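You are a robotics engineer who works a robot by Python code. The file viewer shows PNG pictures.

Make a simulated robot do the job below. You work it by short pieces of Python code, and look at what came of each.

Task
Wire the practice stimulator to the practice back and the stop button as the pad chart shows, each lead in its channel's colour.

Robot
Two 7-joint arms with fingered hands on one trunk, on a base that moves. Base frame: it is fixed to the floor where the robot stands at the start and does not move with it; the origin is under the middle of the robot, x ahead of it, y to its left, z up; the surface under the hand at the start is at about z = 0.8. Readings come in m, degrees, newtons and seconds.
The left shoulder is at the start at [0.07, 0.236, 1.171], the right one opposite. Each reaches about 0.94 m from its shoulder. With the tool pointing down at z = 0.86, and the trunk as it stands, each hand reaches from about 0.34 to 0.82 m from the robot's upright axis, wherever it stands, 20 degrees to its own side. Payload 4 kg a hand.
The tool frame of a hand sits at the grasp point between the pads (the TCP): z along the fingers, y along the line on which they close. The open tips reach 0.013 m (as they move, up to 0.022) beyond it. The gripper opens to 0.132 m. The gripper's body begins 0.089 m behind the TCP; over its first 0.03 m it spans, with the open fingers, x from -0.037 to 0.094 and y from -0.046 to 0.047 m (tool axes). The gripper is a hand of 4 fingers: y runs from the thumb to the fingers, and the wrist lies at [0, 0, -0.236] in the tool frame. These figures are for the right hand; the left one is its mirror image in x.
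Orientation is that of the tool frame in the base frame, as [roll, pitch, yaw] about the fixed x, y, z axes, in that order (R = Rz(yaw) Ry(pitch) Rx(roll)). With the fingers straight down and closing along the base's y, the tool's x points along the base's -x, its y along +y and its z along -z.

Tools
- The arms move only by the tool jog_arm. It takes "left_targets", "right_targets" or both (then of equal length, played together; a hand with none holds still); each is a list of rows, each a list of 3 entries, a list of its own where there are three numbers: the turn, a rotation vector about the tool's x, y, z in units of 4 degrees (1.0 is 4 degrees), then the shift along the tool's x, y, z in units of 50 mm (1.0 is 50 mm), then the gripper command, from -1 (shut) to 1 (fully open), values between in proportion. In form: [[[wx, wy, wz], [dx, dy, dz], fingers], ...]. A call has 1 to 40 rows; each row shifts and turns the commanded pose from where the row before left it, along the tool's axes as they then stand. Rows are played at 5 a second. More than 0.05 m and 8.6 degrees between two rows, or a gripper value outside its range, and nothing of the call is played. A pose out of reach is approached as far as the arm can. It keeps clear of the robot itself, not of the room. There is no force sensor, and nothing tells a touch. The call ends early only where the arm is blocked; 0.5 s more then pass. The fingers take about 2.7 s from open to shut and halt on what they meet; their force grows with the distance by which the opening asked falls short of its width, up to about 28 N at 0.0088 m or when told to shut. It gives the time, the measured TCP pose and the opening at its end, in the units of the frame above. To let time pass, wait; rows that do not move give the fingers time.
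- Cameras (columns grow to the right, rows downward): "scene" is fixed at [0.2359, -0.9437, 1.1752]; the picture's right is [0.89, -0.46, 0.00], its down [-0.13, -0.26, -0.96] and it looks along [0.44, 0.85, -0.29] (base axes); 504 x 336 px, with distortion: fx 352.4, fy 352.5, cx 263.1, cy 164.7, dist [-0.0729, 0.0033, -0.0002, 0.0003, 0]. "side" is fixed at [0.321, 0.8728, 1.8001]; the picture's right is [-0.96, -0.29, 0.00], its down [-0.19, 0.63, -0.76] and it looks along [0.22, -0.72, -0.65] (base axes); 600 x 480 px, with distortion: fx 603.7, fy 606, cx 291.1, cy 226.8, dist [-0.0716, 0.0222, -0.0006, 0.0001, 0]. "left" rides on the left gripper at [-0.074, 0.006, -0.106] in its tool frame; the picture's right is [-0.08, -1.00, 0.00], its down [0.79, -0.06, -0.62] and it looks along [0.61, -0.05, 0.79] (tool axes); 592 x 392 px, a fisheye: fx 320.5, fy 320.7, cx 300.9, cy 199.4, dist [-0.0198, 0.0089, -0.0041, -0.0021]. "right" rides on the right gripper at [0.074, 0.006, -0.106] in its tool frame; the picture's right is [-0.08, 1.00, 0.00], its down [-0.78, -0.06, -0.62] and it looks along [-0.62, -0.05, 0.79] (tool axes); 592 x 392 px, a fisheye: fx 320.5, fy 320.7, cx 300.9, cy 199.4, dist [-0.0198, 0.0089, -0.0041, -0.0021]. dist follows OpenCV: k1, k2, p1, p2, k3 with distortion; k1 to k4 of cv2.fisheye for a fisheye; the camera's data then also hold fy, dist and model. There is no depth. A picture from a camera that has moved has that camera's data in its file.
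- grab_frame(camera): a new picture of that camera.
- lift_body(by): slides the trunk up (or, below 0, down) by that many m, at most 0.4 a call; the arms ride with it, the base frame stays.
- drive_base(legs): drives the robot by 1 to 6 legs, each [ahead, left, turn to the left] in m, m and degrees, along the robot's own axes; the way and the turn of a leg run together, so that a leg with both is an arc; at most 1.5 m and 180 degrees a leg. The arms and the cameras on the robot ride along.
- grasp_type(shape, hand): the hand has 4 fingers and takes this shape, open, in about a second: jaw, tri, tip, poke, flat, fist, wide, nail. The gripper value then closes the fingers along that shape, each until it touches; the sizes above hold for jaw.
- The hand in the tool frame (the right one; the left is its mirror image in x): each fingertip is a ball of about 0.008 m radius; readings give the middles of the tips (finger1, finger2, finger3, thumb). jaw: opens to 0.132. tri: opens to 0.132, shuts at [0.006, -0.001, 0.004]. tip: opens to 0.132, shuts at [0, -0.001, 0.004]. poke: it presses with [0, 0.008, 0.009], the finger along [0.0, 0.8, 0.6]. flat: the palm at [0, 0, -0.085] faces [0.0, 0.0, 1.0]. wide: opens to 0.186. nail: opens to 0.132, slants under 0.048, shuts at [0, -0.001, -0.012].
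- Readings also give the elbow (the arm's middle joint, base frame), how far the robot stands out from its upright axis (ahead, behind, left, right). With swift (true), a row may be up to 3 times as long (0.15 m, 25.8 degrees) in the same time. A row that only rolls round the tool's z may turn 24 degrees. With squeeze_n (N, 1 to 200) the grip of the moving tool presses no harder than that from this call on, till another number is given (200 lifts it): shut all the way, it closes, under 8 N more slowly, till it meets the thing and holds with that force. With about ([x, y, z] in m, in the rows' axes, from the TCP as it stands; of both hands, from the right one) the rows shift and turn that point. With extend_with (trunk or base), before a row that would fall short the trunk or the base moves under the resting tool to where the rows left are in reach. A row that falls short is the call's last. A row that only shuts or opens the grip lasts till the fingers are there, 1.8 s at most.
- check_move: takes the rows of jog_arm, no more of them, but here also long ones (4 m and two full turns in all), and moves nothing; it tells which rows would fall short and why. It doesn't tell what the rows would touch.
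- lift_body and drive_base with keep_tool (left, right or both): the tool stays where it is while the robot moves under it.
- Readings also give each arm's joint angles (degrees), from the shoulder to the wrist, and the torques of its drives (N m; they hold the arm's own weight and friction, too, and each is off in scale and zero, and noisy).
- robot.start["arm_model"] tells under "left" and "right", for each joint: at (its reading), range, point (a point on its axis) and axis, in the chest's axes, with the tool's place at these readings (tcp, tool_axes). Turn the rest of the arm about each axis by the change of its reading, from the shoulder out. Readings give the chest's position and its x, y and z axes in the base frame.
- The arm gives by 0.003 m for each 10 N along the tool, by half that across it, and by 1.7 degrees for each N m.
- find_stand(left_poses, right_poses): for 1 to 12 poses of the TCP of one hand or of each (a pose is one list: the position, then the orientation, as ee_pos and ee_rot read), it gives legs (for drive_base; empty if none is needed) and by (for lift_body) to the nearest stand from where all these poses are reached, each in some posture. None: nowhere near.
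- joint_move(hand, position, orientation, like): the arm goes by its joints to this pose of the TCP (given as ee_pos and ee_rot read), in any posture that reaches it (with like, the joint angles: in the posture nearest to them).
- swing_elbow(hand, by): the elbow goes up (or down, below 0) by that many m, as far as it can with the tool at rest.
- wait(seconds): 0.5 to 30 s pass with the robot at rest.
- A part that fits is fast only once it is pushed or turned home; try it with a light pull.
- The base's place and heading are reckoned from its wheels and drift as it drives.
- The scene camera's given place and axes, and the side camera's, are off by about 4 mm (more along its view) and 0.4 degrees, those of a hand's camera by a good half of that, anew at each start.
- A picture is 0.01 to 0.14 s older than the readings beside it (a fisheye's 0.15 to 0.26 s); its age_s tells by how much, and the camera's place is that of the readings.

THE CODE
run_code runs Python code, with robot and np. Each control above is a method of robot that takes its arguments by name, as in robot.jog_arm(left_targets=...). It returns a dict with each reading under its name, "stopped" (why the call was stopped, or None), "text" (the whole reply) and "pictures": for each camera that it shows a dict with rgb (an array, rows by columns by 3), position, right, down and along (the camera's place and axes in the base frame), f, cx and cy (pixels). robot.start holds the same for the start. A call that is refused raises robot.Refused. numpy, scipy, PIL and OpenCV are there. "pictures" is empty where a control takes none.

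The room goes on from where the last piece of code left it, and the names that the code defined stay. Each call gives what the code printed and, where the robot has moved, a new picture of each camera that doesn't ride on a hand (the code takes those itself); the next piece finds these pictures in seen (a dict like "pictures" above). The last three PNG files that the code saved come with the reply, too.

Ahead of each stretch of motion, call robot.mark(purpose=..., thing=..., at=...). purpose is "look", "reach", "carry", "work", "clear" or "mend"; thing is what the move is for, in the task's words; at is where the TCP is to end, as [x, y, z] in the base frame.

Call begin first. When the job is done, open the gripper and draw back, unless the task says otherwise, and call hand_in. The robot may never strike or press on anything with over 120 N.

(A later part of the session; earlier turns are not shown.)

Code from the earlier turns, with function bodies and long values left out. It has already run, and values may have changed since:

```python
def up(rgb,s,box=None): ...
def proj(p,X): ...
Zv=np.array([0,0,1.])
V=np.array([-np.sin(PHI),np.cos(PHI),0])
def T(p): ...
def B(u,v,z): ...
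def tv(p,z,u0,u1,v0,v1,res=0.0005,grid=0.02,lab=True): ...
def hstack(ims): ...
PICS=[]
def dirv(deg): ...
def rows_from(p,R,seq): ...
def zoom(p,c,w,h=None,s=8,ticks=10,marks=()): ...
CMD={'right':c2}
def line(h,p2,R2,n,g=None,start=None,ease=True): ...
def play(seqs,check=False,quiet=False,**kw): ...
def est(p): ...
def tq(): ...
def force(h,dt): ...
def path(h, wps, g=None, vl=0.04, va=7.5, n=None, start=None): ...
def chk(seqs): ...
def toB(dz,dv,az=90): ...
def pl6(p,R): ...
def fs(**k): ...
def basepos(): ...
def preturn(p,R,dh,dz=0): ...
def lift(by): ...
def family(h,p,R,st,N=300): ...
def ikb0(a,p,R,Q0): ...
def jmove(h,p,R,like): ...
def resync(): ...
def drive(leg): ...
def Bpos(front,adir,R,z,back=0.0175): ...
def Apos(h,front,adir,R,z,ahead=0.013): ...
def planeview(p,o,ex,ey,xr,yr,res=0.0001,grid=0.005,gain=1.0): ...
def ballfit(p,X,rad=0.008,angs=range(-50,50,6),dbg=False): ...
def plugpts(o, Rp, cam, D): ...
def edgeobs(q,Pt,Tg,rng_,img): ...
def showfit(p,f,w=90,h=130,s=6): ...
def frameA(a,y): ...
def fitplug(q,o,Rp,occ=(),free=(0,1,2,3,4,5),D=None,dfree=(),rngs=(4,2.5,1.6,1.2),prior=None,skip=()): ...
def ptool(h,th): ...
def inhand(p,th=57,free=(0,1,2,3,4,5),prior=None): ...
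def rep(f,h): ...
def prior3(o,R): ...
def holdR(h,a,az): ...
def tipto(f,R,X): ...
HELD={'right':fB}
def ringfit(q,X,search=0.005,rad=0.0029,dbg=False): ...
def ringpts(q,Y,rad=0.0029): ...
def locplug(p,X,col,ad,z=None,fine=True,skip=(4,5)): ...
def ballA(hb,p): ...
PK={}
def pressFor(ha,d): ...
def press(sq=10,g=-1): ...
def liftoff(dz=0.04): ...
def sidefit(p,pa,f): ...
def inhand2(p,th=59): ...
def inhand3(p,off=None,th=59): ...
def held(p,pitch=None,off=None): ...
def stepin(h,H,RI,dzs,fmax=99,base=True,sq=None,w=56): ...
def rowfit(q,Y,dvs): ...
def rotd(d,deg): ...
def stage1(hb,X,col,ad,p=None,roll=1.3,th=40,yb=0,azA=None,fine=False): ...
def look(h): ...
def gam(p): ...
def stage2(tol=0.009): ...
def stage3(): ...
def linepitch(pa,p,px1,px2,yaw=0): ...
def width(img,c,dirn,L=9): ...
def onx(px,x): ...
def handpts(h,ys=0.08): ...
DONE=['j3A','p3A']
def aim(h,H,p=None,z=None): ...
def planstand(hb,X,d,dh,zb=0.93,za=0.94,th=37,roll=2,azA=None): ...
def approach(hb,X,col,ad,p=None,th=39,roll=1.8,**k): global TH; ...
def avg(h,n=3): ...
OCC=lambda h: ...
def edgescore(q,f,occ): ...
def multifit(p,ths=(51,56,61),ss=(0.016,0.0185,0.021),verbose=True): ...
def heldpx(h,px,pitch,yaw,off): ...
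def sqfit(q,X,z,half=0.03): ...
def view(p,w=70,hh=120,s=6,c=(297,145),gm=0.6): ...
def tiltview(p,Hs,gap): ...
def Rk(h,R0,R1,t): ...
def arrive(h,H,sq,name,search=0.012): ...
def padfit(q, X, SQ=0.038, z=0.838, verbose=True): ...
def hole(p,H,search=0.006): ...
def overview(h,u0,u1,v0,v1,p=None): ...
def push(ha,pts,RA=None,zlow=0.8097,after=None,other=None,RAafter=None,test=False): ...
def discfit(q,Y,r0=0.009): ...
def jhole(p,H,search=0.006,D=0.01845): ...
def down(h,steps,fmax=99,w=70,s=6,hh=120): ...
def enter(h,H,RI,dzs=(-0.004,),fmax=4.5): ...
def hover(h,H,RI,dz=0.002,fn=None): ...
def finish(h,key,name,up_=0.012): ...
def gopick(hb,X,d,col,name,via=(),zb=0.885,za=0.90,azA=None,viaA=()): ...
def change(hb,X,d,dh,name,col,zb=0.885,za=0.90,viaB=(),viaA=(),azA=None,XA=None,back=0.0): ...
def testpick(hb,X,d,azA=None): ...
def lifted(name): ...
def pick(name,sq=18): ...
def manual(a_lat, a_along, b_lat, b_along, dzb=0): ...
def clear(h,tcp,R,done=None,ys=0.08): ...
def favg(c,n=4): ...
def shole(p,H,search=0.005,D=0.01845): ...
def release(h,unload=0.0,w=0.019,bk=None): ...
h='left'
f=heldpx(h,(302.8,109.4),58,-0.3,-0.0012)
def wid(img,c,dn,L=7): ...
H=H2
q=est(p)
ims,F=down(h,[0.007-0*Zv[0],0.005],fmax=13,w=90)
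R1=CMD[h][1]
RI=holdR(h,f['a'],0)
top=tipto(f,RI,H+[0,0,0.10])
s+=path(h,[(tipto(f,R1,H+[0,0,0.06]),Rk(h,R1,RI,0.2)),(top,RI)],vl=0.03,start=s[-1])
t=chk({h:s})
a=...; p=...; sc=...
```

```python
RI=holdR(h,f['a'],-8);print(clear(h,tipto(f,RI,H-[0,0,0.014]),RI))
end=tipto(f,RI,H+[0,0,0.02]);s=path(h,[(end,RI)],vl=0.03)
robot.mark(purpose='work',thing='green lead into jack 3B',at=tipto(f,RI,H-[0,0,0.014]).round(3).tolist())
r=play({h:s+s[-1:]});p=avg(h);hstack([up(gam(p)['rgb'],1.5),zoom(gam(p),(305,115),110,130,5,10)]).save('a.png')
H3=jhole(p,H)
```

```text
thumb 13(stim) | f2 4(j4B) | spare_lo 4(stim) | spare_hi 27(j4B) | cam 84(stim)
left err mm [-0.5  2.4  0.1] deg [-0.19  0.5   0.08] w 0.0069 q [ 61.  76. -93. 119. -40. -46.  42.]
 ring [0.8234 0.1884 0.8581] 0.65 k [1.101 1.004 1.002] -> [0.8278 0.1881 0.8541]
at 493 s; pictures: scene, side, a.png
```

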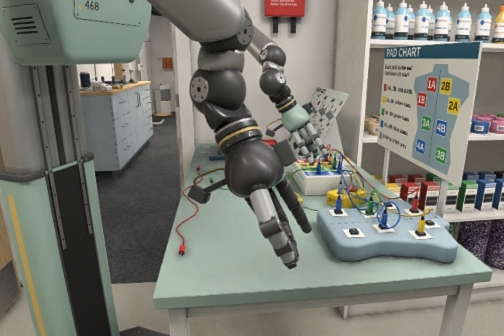

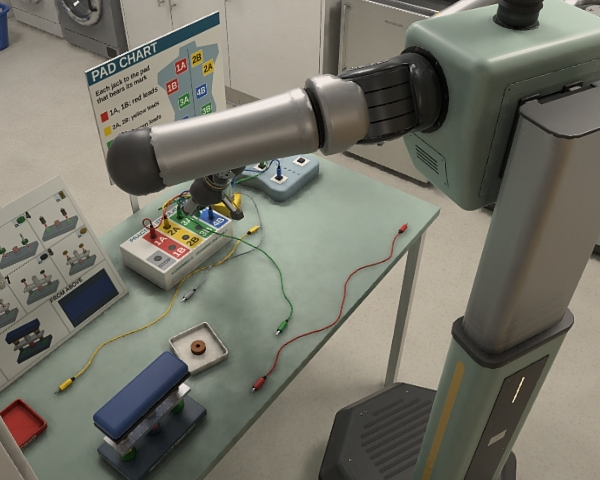

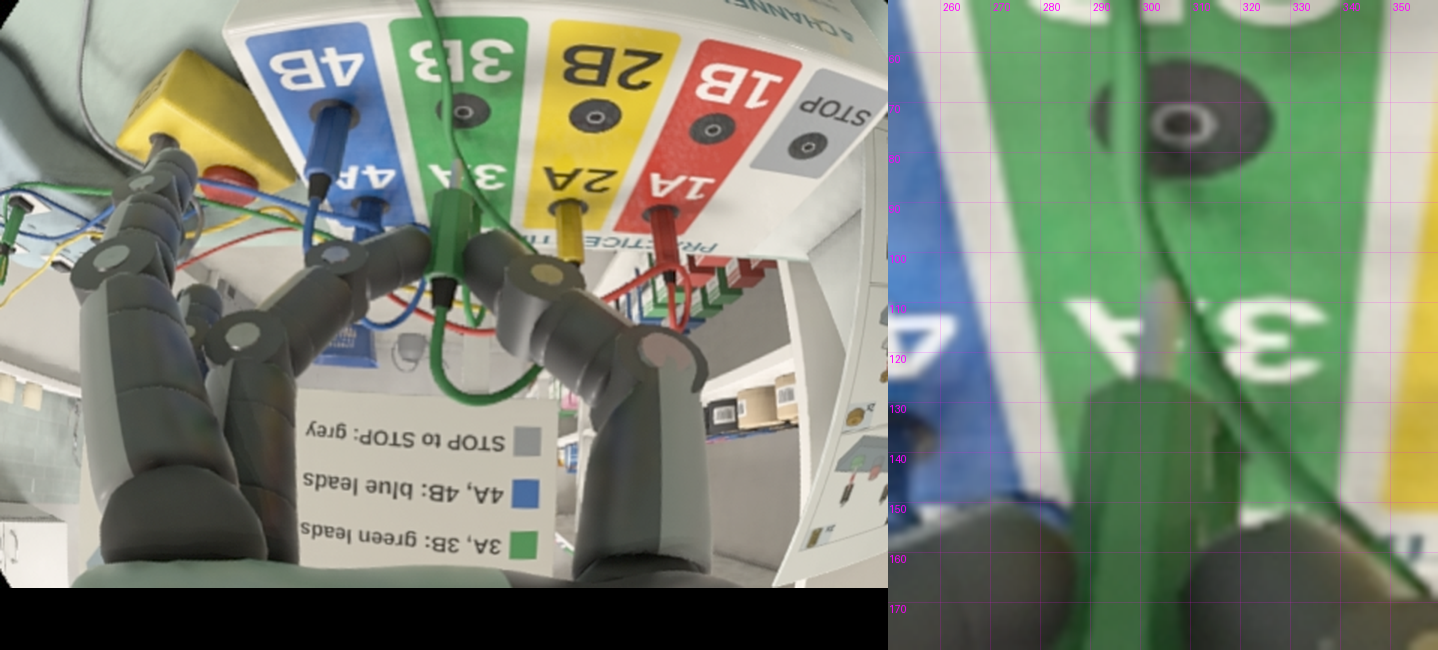

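```python
H=B(0.8236,0.1882,0.8577)
R2=holdR(h,f['a'],14)
w1=tipto(f,R2,H+[0,0,0.02]-V*0.006);w2=tipto(f,R2,H+[0,0,0.005]-V*0.004)
print(clear(h,w1,R2));print(clear(h,w2,R2))
s=path(h,[(w1,R2),(w2,R2)],vl=0.01);t=chk({h:s});print(t)
if t.startswith('every'):
    r=play({h:s+s[-1:]});p=avg(h);hstack([up(gam(p)['rgb'],1.5),zoom(gam(p),(305,115),110,130,5,10)]).save('a.png')
```

```text
thumb 40(j4B) | f2 18(j4B) | spare_lo 35(j4B) | spare_hi 44(j4A) | cam 108(stim)
thumb 32(stim) | f2 6(j4B) | spare_lo 24(stim) | spare_hi 35(j4A) | cam 95(stim)
every row is in reach
left err mm [-0.3  1.9  0.1] deg [-0.13  0.5  -0.18] w 0.0065 q [ 63.  63. -92. 114. -67. -54.  85.]
at 495 s; pictures: scene, side, a.png
```

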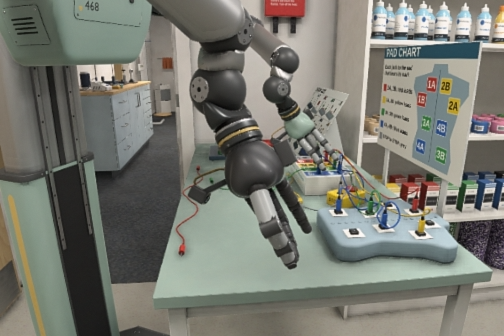

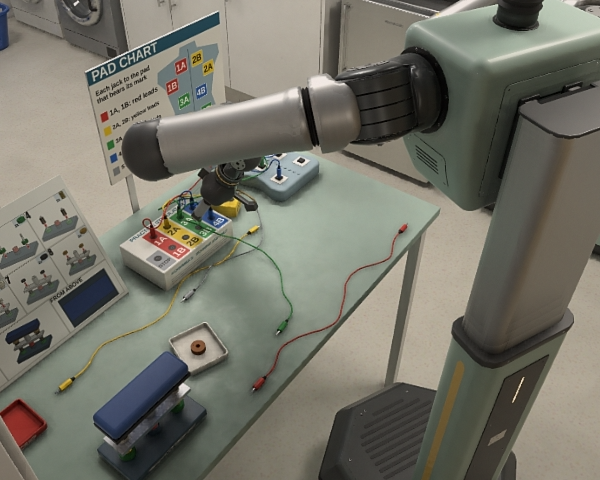

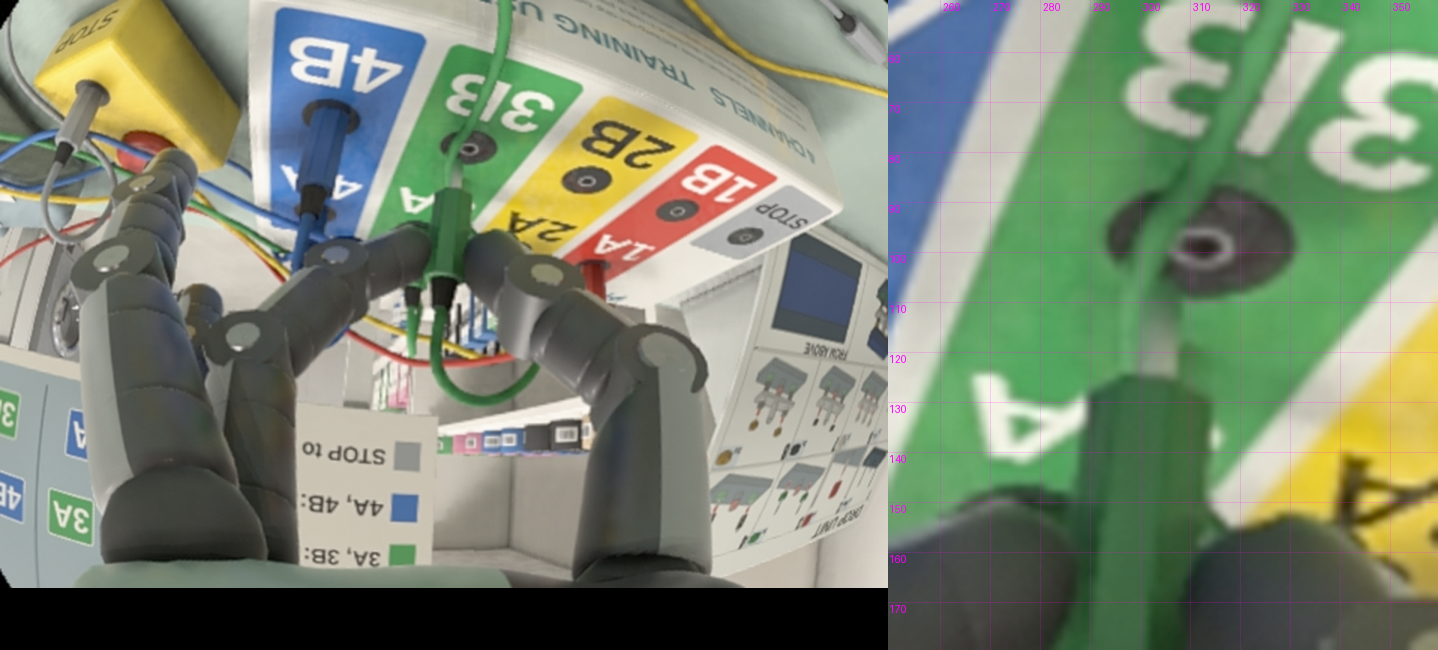

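```python
for az in(-85,-95,-105,-115):
    R3=holdR(h,f['a'],az);Rm=holdR(h,f['a'],-40)
    s=path(h,[(tipto(f,Rm,H+[0,0,0.007]+V*0.015),Rm),(tipto(f,R3,H+[0,0,0.004]),R3),(tipto(f,R3,H+[0,0,-0.025]),R3)],vl=0.02)
    print(az,len(s),clear(h,tipto(f,R3,H-[0,0,0.014]),R3));print(robot.check_move(left_targets=rows_from(*CMD[h],s))['text'][:500])
print([(j['range']) for j in robot.start['arm_model']['left']['joints']] if 'joints' in robot.start['arm_model']['left'] else robot.start['arm_model']['left'])
```

```text
-85 17 thumb 13(stim) | f2 13(stim) | spare_lo 27(stim) | spare_hi 39(stim) | cam 54(stim)
every row is in reach
left fingertips at the last pose, as now bent (base frame): [[0.768, -0.07, 0.856], [0.826, -0.107, 0.868], [0.757, -0.107, 0.881], [0.85, -0.112, 0.87]]
-95 18 thumb 13(stim) | f2 13(stim) | spare_lo 24(stim) | spare_hi 41(stim) | cam 51(j1A)
every row is in reach
left fingertips at the last pose, as now bent (base frame): [[0.776, -0.058, 0.856], [0.827, -0.105, 0.868], [0.758, -0.093, 0.881], [0.849, -0.114, 0.87]]
-105 20 thumb 11(j3A) | f2 13(stim) | spare_lo 18(stim) | spare_hi 41(stim) | cam 36(j1A)
every row is in reach
left fingertips at the last pose, as now bent (base frame): [[0.786, -0.048, 0.856], [0.828, -0.103, 0.868], [0.763, -0.079, 0.88], [0.849, -0.116, 0.87]]
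-115 21 thumb 9(j3A) | f2 13(stim) | spare_lo 11(stim) | spare_hi 40(stim) | cam 24(j1A)
every row is in reach
left fingertips at the last pose, as now bent (base frame): [[0.798, -0.04, 0.856], [0.83, -0.101, 0.868], [0.769, -0.067, 0.88], [0.847, -0.118, 0.87]]
{'at': [139.62, 21.87, -98.7, 110.48, -83.65, 46.46, -92.33], 'range': [[-66.0, 170.0], [-23.0, 147.0], [-147.0, 147.0], [2.0, 144.0], [-84.0, 84.0], [-115.0, 115.0], [-172.0, 172.0]], 'point': [[0.0665, 0.1632, 0.0003], [0.0665, 0.2365, 0.0003], [0.1289, 0.2754, 0.0741], [0.2857, 0.3373, 0.2521], [0.3412, 0.0609, 0.2539], [0.3983, 0.0632, 0.2001], [0.3985, 0.0632, 0.1451]], 'axis': [[0.0, -1.0, 0.0008], [-0.7637, 0.0005, 0.6456], [-0.5991, -0.3731, -0.7084], [0.7185, 0.1398, -0.6813], [-0.6849, -0.0287, -0.7281], [-0.0411, 0.9992, -0.0007], [-0.0047, 0.0005, 1.0]], 'slides': [False, False, False, False, False, False, False], 'tcp': [0.3994, 0.0631, -0.0362], 'tool_axes': [[-1.0, -0.0004, -0.0047], [-0.0004, 1.0, -0.0005], [0.0047, -0.0005, -1.0]]}
at 495 s; pictures: scene, side
```

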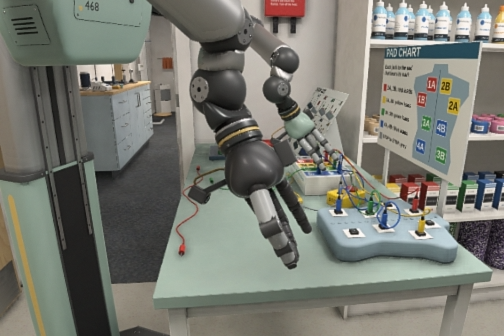

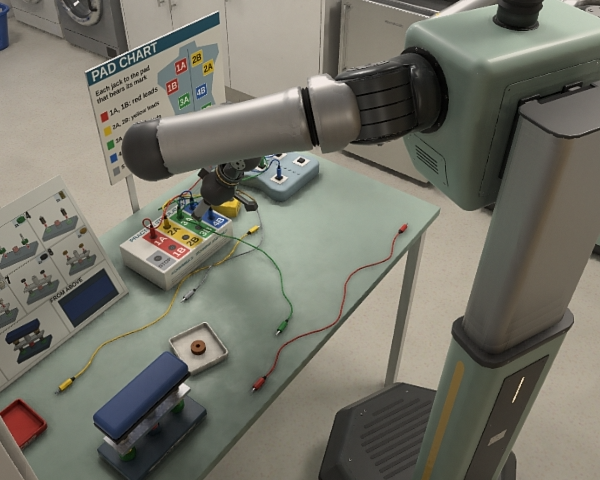

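```python
RI=holdR(h,f['a'],-100);Ra=holdR(h,f['a'],-10);Rb=holdR(h,f['a'],-55)
wps=[(tipto(f,Ra,H+[0,0,0.012]+V*0.012),Ra),(tipto(f,Rb,H+[0,0,0.009]+V*0.014),Rb),(tipto(f,RI,H+[0,0,0.005]),RI)]
s=path(h,wps,vl=0.02,va=8)
for x in s[::3]: print(clear(h,x[0],x[1]))
t=chk({h:s});print(len(s),t)
if t.startswith('every'):
    robot.mark(purpose='mend',thing='green lead 3B',at=wps[-1][0].round(3).tolist())
    r=play({h:s+s[-1:]*2});PK['tb']=tq()[h];p=avg(h);H2=jhole(p,H);q=est(p);tip=p['cmd'][0]+p['cmd'][1]@f['tipc']-Zv*0.002;print((T(H2-tip)*1000).round(1))
    hstack([up(gam(p)['rgb'],1.5),zoom(gam(p),(300,130),110,130,5,10,marks=ringpts(q,H2)+[proj(q,tip)])]).save('a.png')
```

```text
thumb 33(stim) | f2 10(j4B) | spare_lo 25(stim) | spare_hi 38(j4A) | cam 98(stim)
thumb 39(stim) | f2 26(j4B) | spare_lo 29(stim) | spare_hi 26(j4B) | cam 103(stim)
thumb 37(stim) | f2 36(j4B) | spare_lo 31(stim) | spare_hi 33(j4B) | cam 92(stim)
thumb 36(stim) | f2 36(stim) | spare_lo 38(stim) | spare_hi 51(stim) | cam 80(stim)
thumb 34(j2A) | f2 34(stim) | spare_lo 38(stim) | spare_hi 54(stim) | cam 77(stim)
thumb 26(j3A) | f2 32(stim) | spare_lo 32(stim) | spare_hi 56(stim) | cam 56(j1A)
16 every row is in reach
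left err mm [0.  2.4 0.8] deg [0.65 0.   0.16] w 0.0062 q [ 70.  74. -98.  86. -46.  24. -59.]
 ring [0.8219 0.1871 0.8577] 0.85 k [0.995 1.004] -> [0.8219 0.1872 0.8578]
[-1.7 -1.  -4.9]
at 499 s; pictures: scene, side, a.png
```

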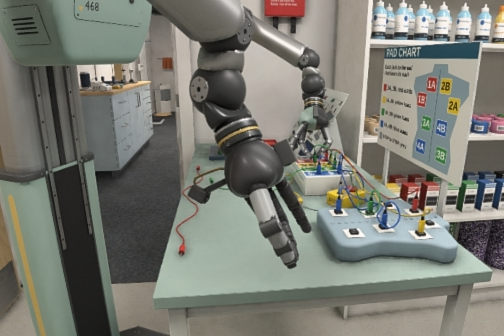

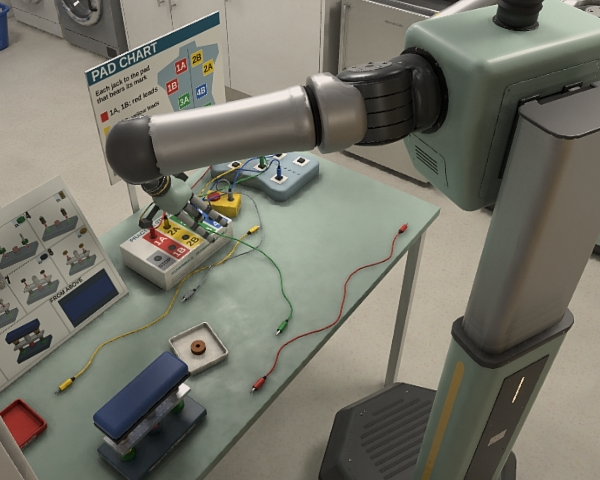

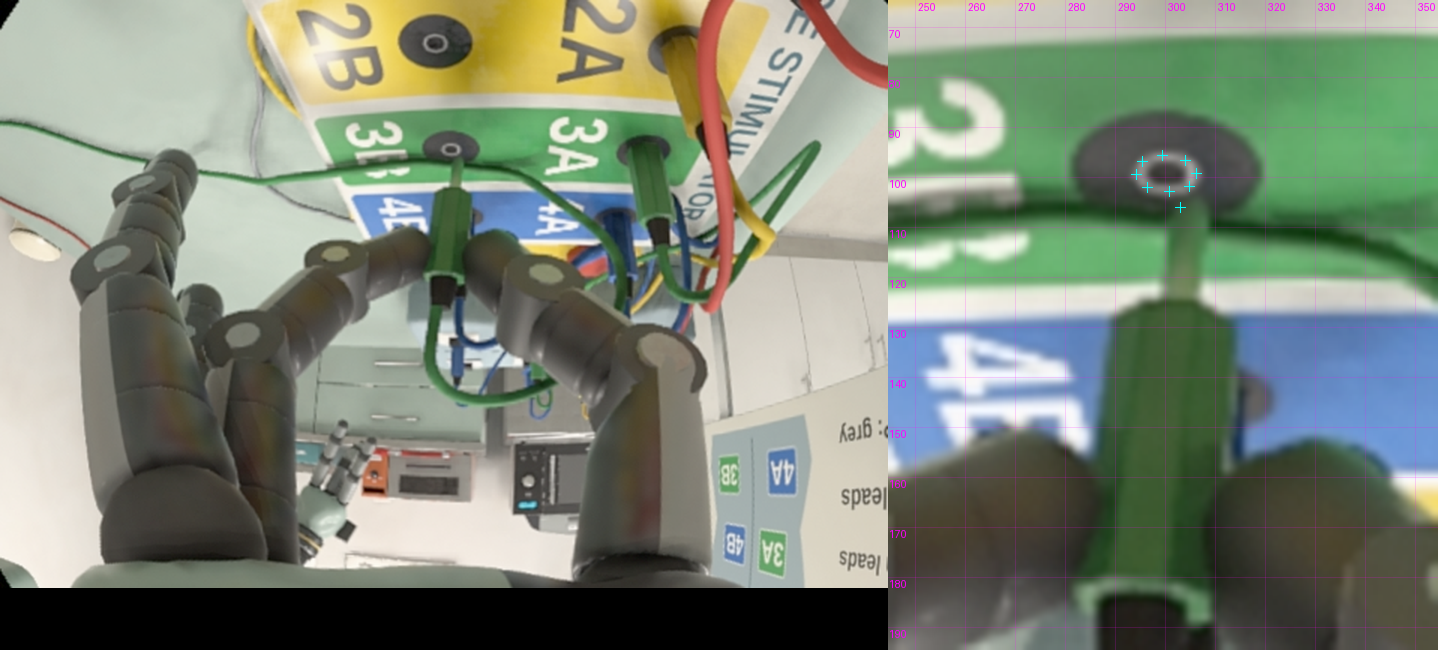

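```python
f=heldpx(h,(303.6,108.2),58,0.3,-0.0012);HELD[h]=f;H=H2
a0=tipto(f,RI,H+V*0.002+[0,0,0.0004]);a1=tipto(f,RI,H-V*0.021+[0,0,0.0002]);a2=tipto(f,RI,H+[0,0,0.003])
print(clear(h,a1,RI))
s=line(h,a0+[0,0,0.003],RI,1,ease=False);s+=line(h,a0,RI,2,start=s[-1],ease=False);s+=s[-1:]+line(h,a1,RI,5,start=s[-1],ease=False)
r=play({h:s+s[-1:]});print(force(h,tq()[h]-PK['tb']));p=look(h);im1=zoom(gam(p),(300,120),130,130,5,10)
s=line(h,a2,RI,4);r=play({h:s+s[-1:]*2});PK['tb']=tq()[h];p=avg(h);H2=jhole(p,H);q=est(p);tip=p['cmd'][0]+p['cmd'][1]@f['tipc']-Zv*0.002;print((T(H2-tip)*1000).round(1))
hstack([im1,zoom(gam(p),(300,120),130,130,5,10,marks=ringpts(q,H2)+[proj(q,tip)])]).save('a.png')
```

```text
tipc [-17.2  -1.5  34.3]
thumb 10(j4B) | f2 15(j4B) | spare_lo 31(stim) | spare_hi 54(stim) | cam 49(j1A)
left err mm [-0.6  2.1  0.6] deg [0.81 0.1  0.07] w 0.0063 q [ 70.  72. -98.  87. -45.  22. -57.]
[ 0.9 -1.7 -3.1]
left err mm [ 0.4  1.7 -1.2] deg [0.81 0.1  0.07] w 0.0061 q [ 69.  74. -98.  86. -46.  24. -59.]
 ring [0.8221 0.1854 0.8578] 0.82 k [0.981 0.982] -> [0.8224 0.1876 0.8595]
[ 0.5  0.4 -1.3]
at 502 s; pictures: scene, side, a.png
```

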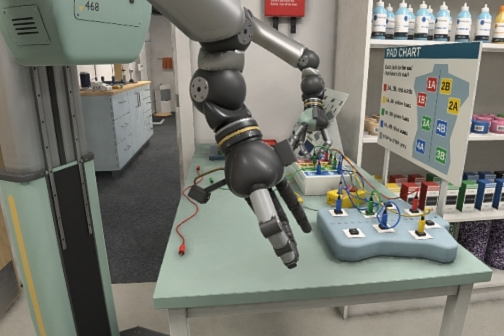

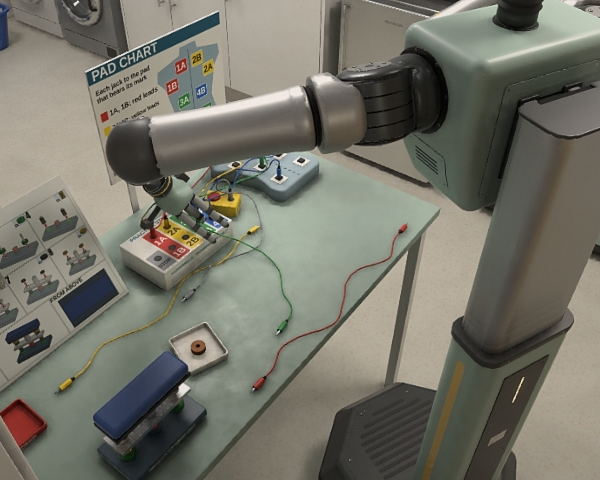

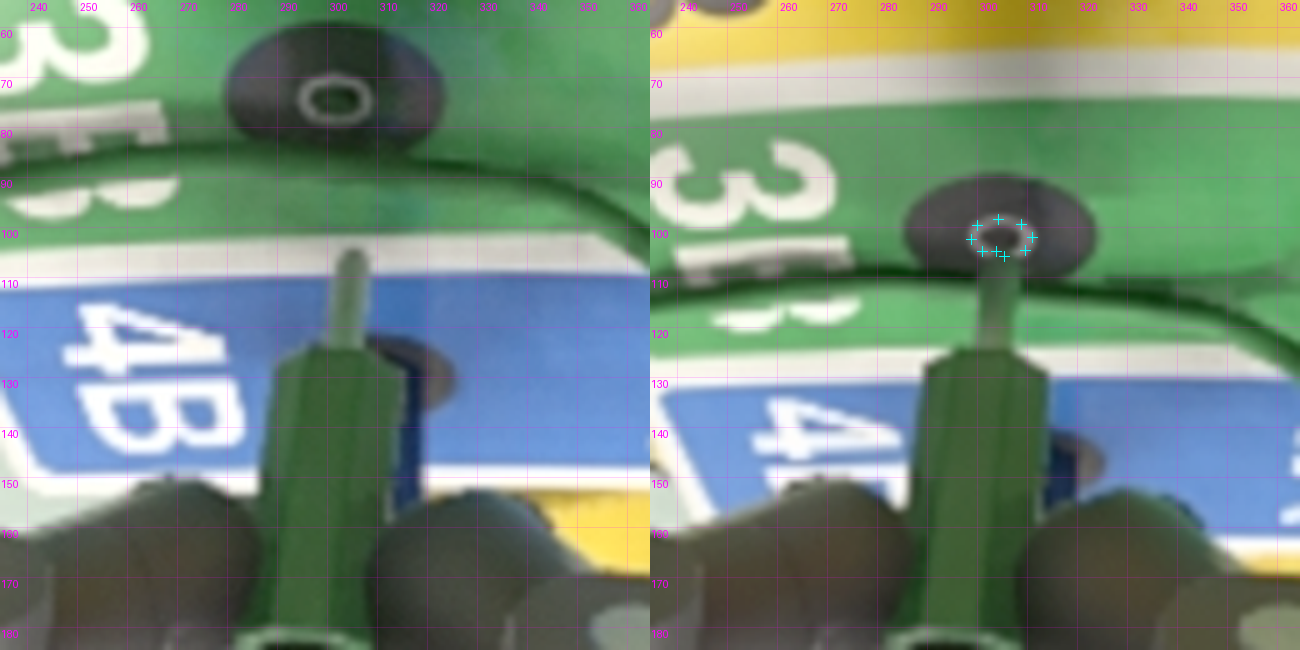

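```python
ps=[x for x in PICS[-16:] if x['h']=='left']
last=None
for x in ps:
    key=tuple(x['cmd'][0].round(4)) if x.get('cmd') else None
    print(len(ps),T(np.array(key)) if key else None,end=' | ')
    if key is None: continue
    Hx=jhole(x,H);tip=x['cmd'][0]+x['cmd'][1]@f['tipc']-Zv*0.002;print('   ',(T(Hx-tip)*1000).round(1))
```

```text
16 [0.8203 0.1858 0.9177] |  ring [0.8238 0.1884 0.8578] 0.66 k [1.098 1.    0.999] -> [0.8277 0.188  0.8542]
    [  3.8   1.4 -23.2]
16 [0.8203 0.1858 0.9177] |  ring [0.8238 0.1884 0.8578] 0.65 k [1.088 1.    0.999] -> [0.8273 0.1881 0.8545]
    [  3.4   1.4 -22.9]
16 [0.8204 0.1824 0.9022] |  ring [0.8229 0.1884 0.8578] 0.7 k [1.019 1.016 1.016] -> [0.8249 0.189  0.8561]
    [ 1.4  4.5 -5.8]
16 [0.8204 0.1824 0.9022] |  ring [0.8229 0.1884 0.8578] 0.7 k [1.017 1.016 1.016] -> [0.8248 0.189  0.8562]
    [ 1.3  4.5 -5.7]
16 [0.8204 0.1824 0.9022] |  ring [0.8229 0.1884 0.8578] 0.7 k [1.014 1.016 1.016] -> [0.8247 0.189  0.8563]
    [ 1.2  4.4 -5.6]
16 [0.8204 0.1824 0.9022] |  ring [0.8229 0.1884 0.8578] 0.7 k [1.019 1.016 1.016] -> [0.8249 0.189  0.8561]
    [ 1.4  4.5 -5.8]
16 [0.8232 0.1919 0.9022] |  ring [0.8219 0.1872 0.8578] 0.85 k [0.995 1.004] -> [0.8219 0.1873 0.8578]
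    [-2.  -0.9 -4.1]
16 [0.8232 0.1919 0.9022] |  ring [0.8219 0.1872 0.8578] 0.85 k [0.995 1.004] -> [0.8219 0.1873 0.8578]
    [-2.  -0.9 -4.1]
16 [0.8232 0.1919 0.9022] |  ring [0.8219 0.1872 0.8578] 0.85 k [0.995 1.004] -> [0.8219 0.1873 0.8578]
    [-2.  -0.9 -4.1]
16 [0.8232 0.1919 0.9022] |  ring [0.8219 0.1872 0.8578] 0.85 k [0.997 1.004] -> [0.8219 0.1871 0.8577]
    [-2.  -1.  -4.3]
16 [0.8213 0.17   0.8982] |  ring [0.8232 0.1874 0.8578] 0.8 k [0.995] -> [0.8233 0.1879 0.8583]
    [ 1.4 21.7  0.3]
16 [0.8213 0.17   0.8982] |  ring [0.8232 0.1874 0.8578] 0.8 k [0.992] -> [0.8233 0.1882 0.8585]
    [ 1.4 22.   0.5]
16 [0.8213 0.1909 0.901 ] |  ring [0.8221 0.1854 0.8578] 0.83 k [0.984 0.982] -> [0.8224 0.1874 0.8594]
    [ 0.5  0.3 -1.4]
16 [0.8213 0.1909 0.901 ] |  ring [0.8221 0.1854 0.8578] 0.82 k [0.981 0.982] -> [0.8224 0.1876 0.8595]
    [ 0.5  0.4 -1.3]
16 [0.8213 0.1909 0.901 ] |  ring [0.8221 0.1854 0.8578] 0.83 k [0.981 0.982] -> [0.8224 0.1876 0.8595]
    [ 0.5  0.4 -1.3]
16 [0.8213 0.1909 0.901 ] |  ring [0.8221 0.1854 0.8578] 0.82 k [0.984 0.982] -> [0.8224 0.1874 0.8594]
    [ 0.5  0.3 -1.4]
at 502 s; pictures: none, as the robot has not moved
```

```python
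H=B(0.8224,0.187,0.8587)
w=[(tipto(f,RI,H-V*0.008+[0,0,0.028]),RI),(tipto(f,RI,H-V*0.022+[0,0,0.028]),RI),(tipto(f,RI,H-V*0.022+[0,0,0.005]),RI)]
for x in w: print(clear(h,*x))
s=path(h,w,vl=0.014);r=play({h:s+s[-1:]});p=look(h);hstack([up(gam(p)['rgb'],1.5),zoom(gam(p),(300,120),130,130,5,10)]).save('a.png')
```

```text
thumb 33(j4B) | f2 37(j4B) | spare_lo 54(stim) | spare_hi 79(stim) | cam 75(j1A)
thumb 25(j4B) | f2 28(j4B) | spare_lo 54(stim) | spare_hi 79(stim) | cam 73(j1A)
thumb 10(j4B) | f2 15(j4B) | spare_lo 35(stim) | spare_hi 58(stim) | cam 53(j1A)
left err mm [-0.8  2.8 -0.7] deg [0.81 0.1  0.07] w 0.0061 q [ 69.  72. -96.  88. -46.  22. -57.]
at 504 s; pictures: scene, side, a.png
```

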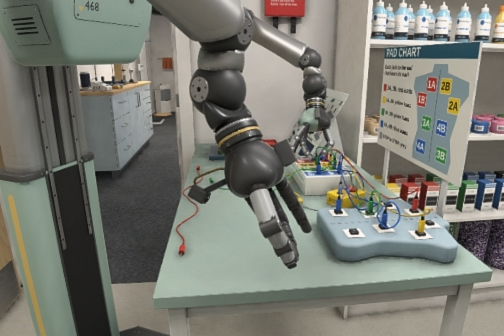

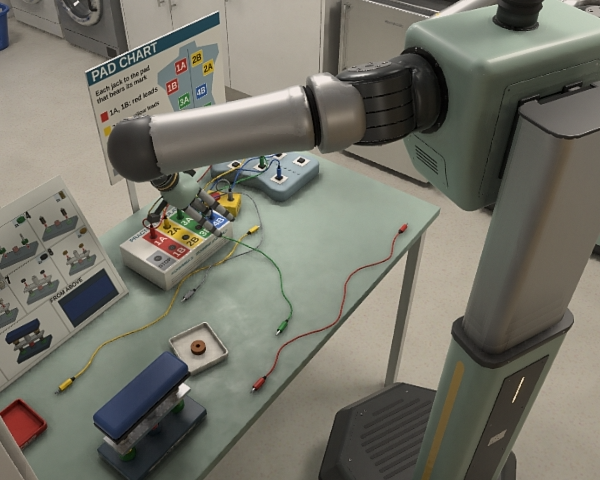

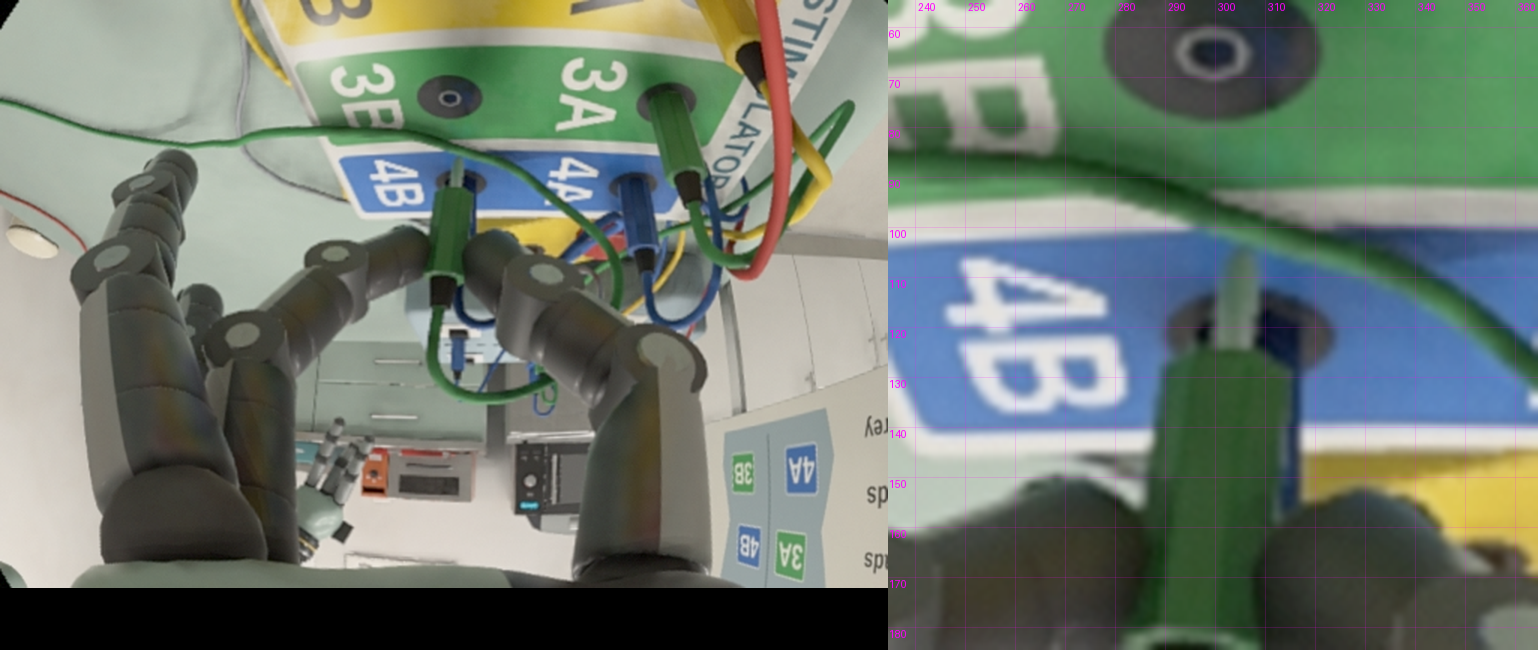

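```python
robot.mark(purpose='work',thing='green lead into jack 3B',at=tipto(f,RI,H-[0,0,0.014]).round(3).tolist())
H2,im=hover(h,H,RI,0.0045,jhole);p=look(h);hstack([up(gam(p)['rgb'],1.5),im]).save('a.png')
```

```text
ring [0.822  0.1867 0.8587] 0.88 k [0.997 0.995] -> [0.8221 0.1871 0.8591]
 tip [0.8224 0.187  0.8632] hole-tip mm [-0.3  0.2 -4.1] err [ 0.1  2.1 -1.5]
at 505 s; pictures: scene, side, a.png
```

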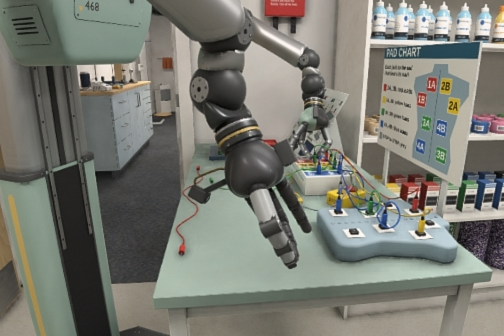

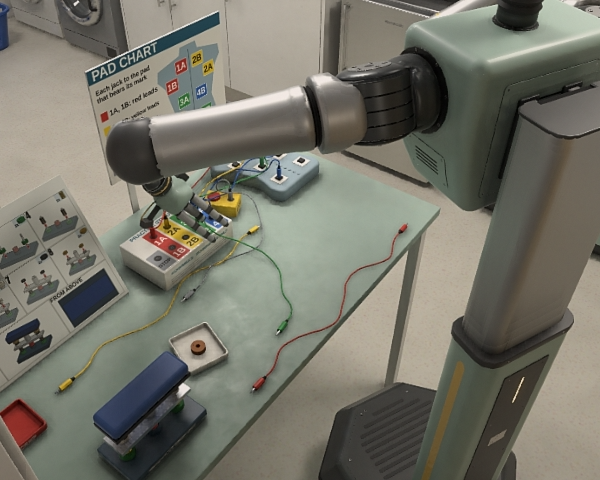

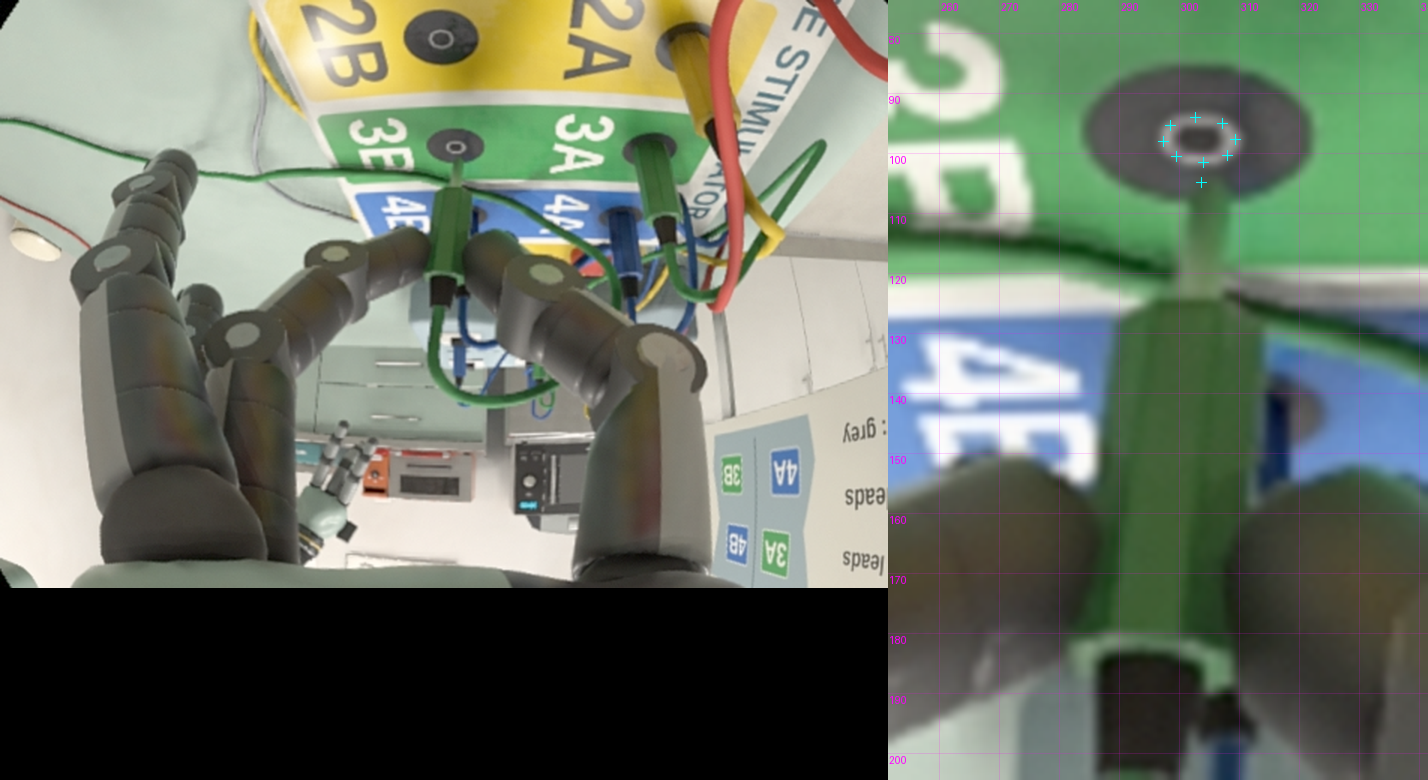

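```python
H=H2+RI[:,1]*0.0003
ims,F=enter(h,H,RI,(-0.005,))
if F[2]<6.5:
    i2,F=down(h,[-RI[:,1]*0.0007-dirv(-100)*0.0005-Zv*0.012],fmax=14);ims+=i2
hstack(ims).save('a.png')
```

```text
-0.005 [ 0.1 -1.4  1.1] [-0.2  2.3 -0.7] 0.0061
[ 0.0009  0.0001 -0.012 ] [-1.6 -1.2  9.9] [0.7 0.9 5.1] 0.0068
at 507 s; pictures: scene, side, a.png
```

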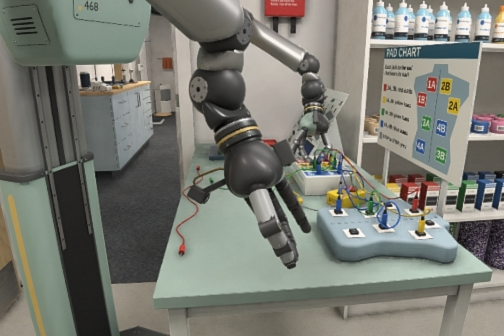

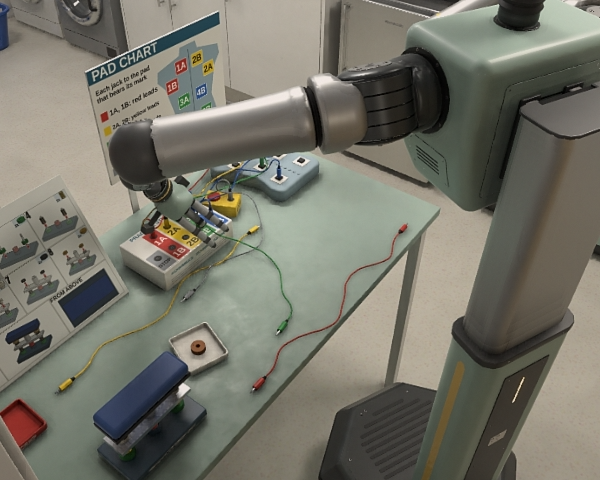

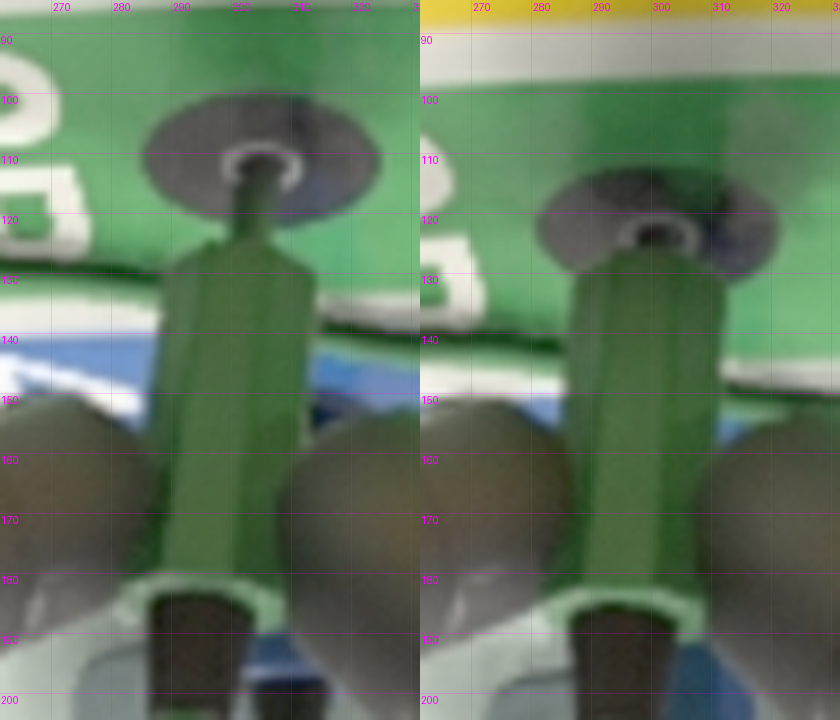

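```python
ims,F=down(h,[0.005,0.003,0.002],fmax=15);hstack(ims).save('a.png')
```

```text
0.005 [-0.7 -0.8 12.3] [0.1 0.9 5.3] 0.0068
0.003 [-1.3  0.1 17.6] [0.3 0.7 7.8] 0.0072
at 509 s; pictures: scene, side, a.png
```

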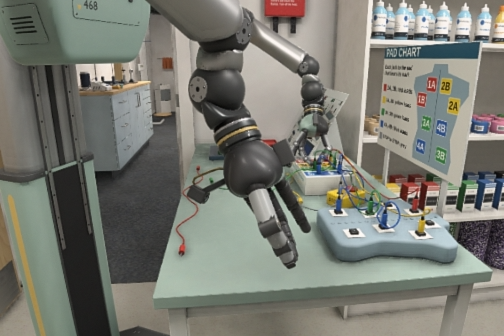

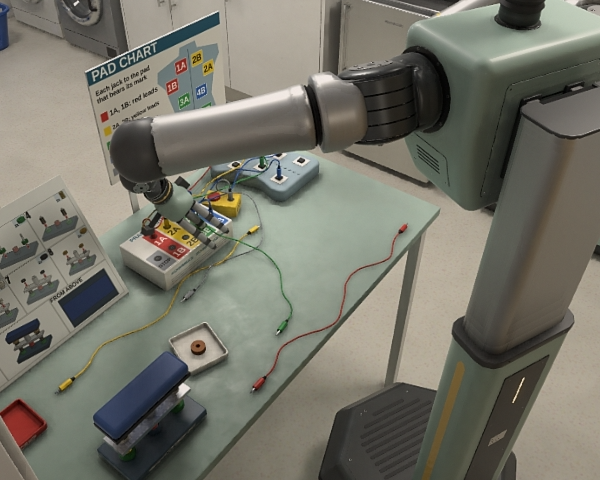

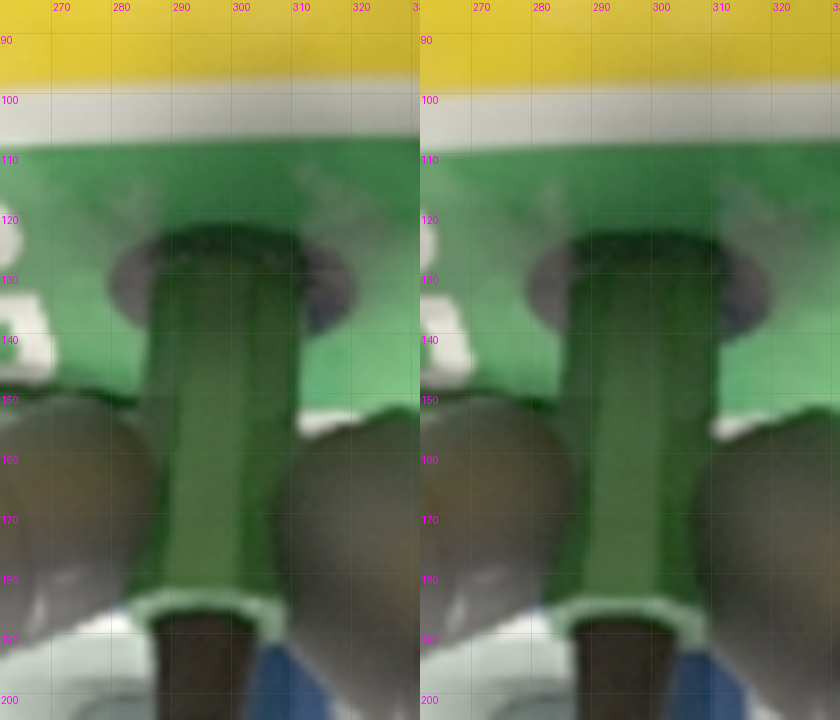

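```python
finish(h,'j3B','green lead 3B',0.012);print(DONE)
sd=favg('side');tv(sd,0.804,0.40,1.0,-0.32,0.72,0.0008,0.05).save('c.png')
```

```text
-0.012 [ 1.3 -2.6 -9.3] [ 0.6  1.4 -2.5] 0.0063
['j3A', 'p3A', 'j4A', 'p4A', 'p2A', 'j2A', 'j1A', 'p1A', 'p4B', 'j4B', 'pS', 'j3B']
at 512 s; pictures: scene, side, a.png, b.png, c.png
```

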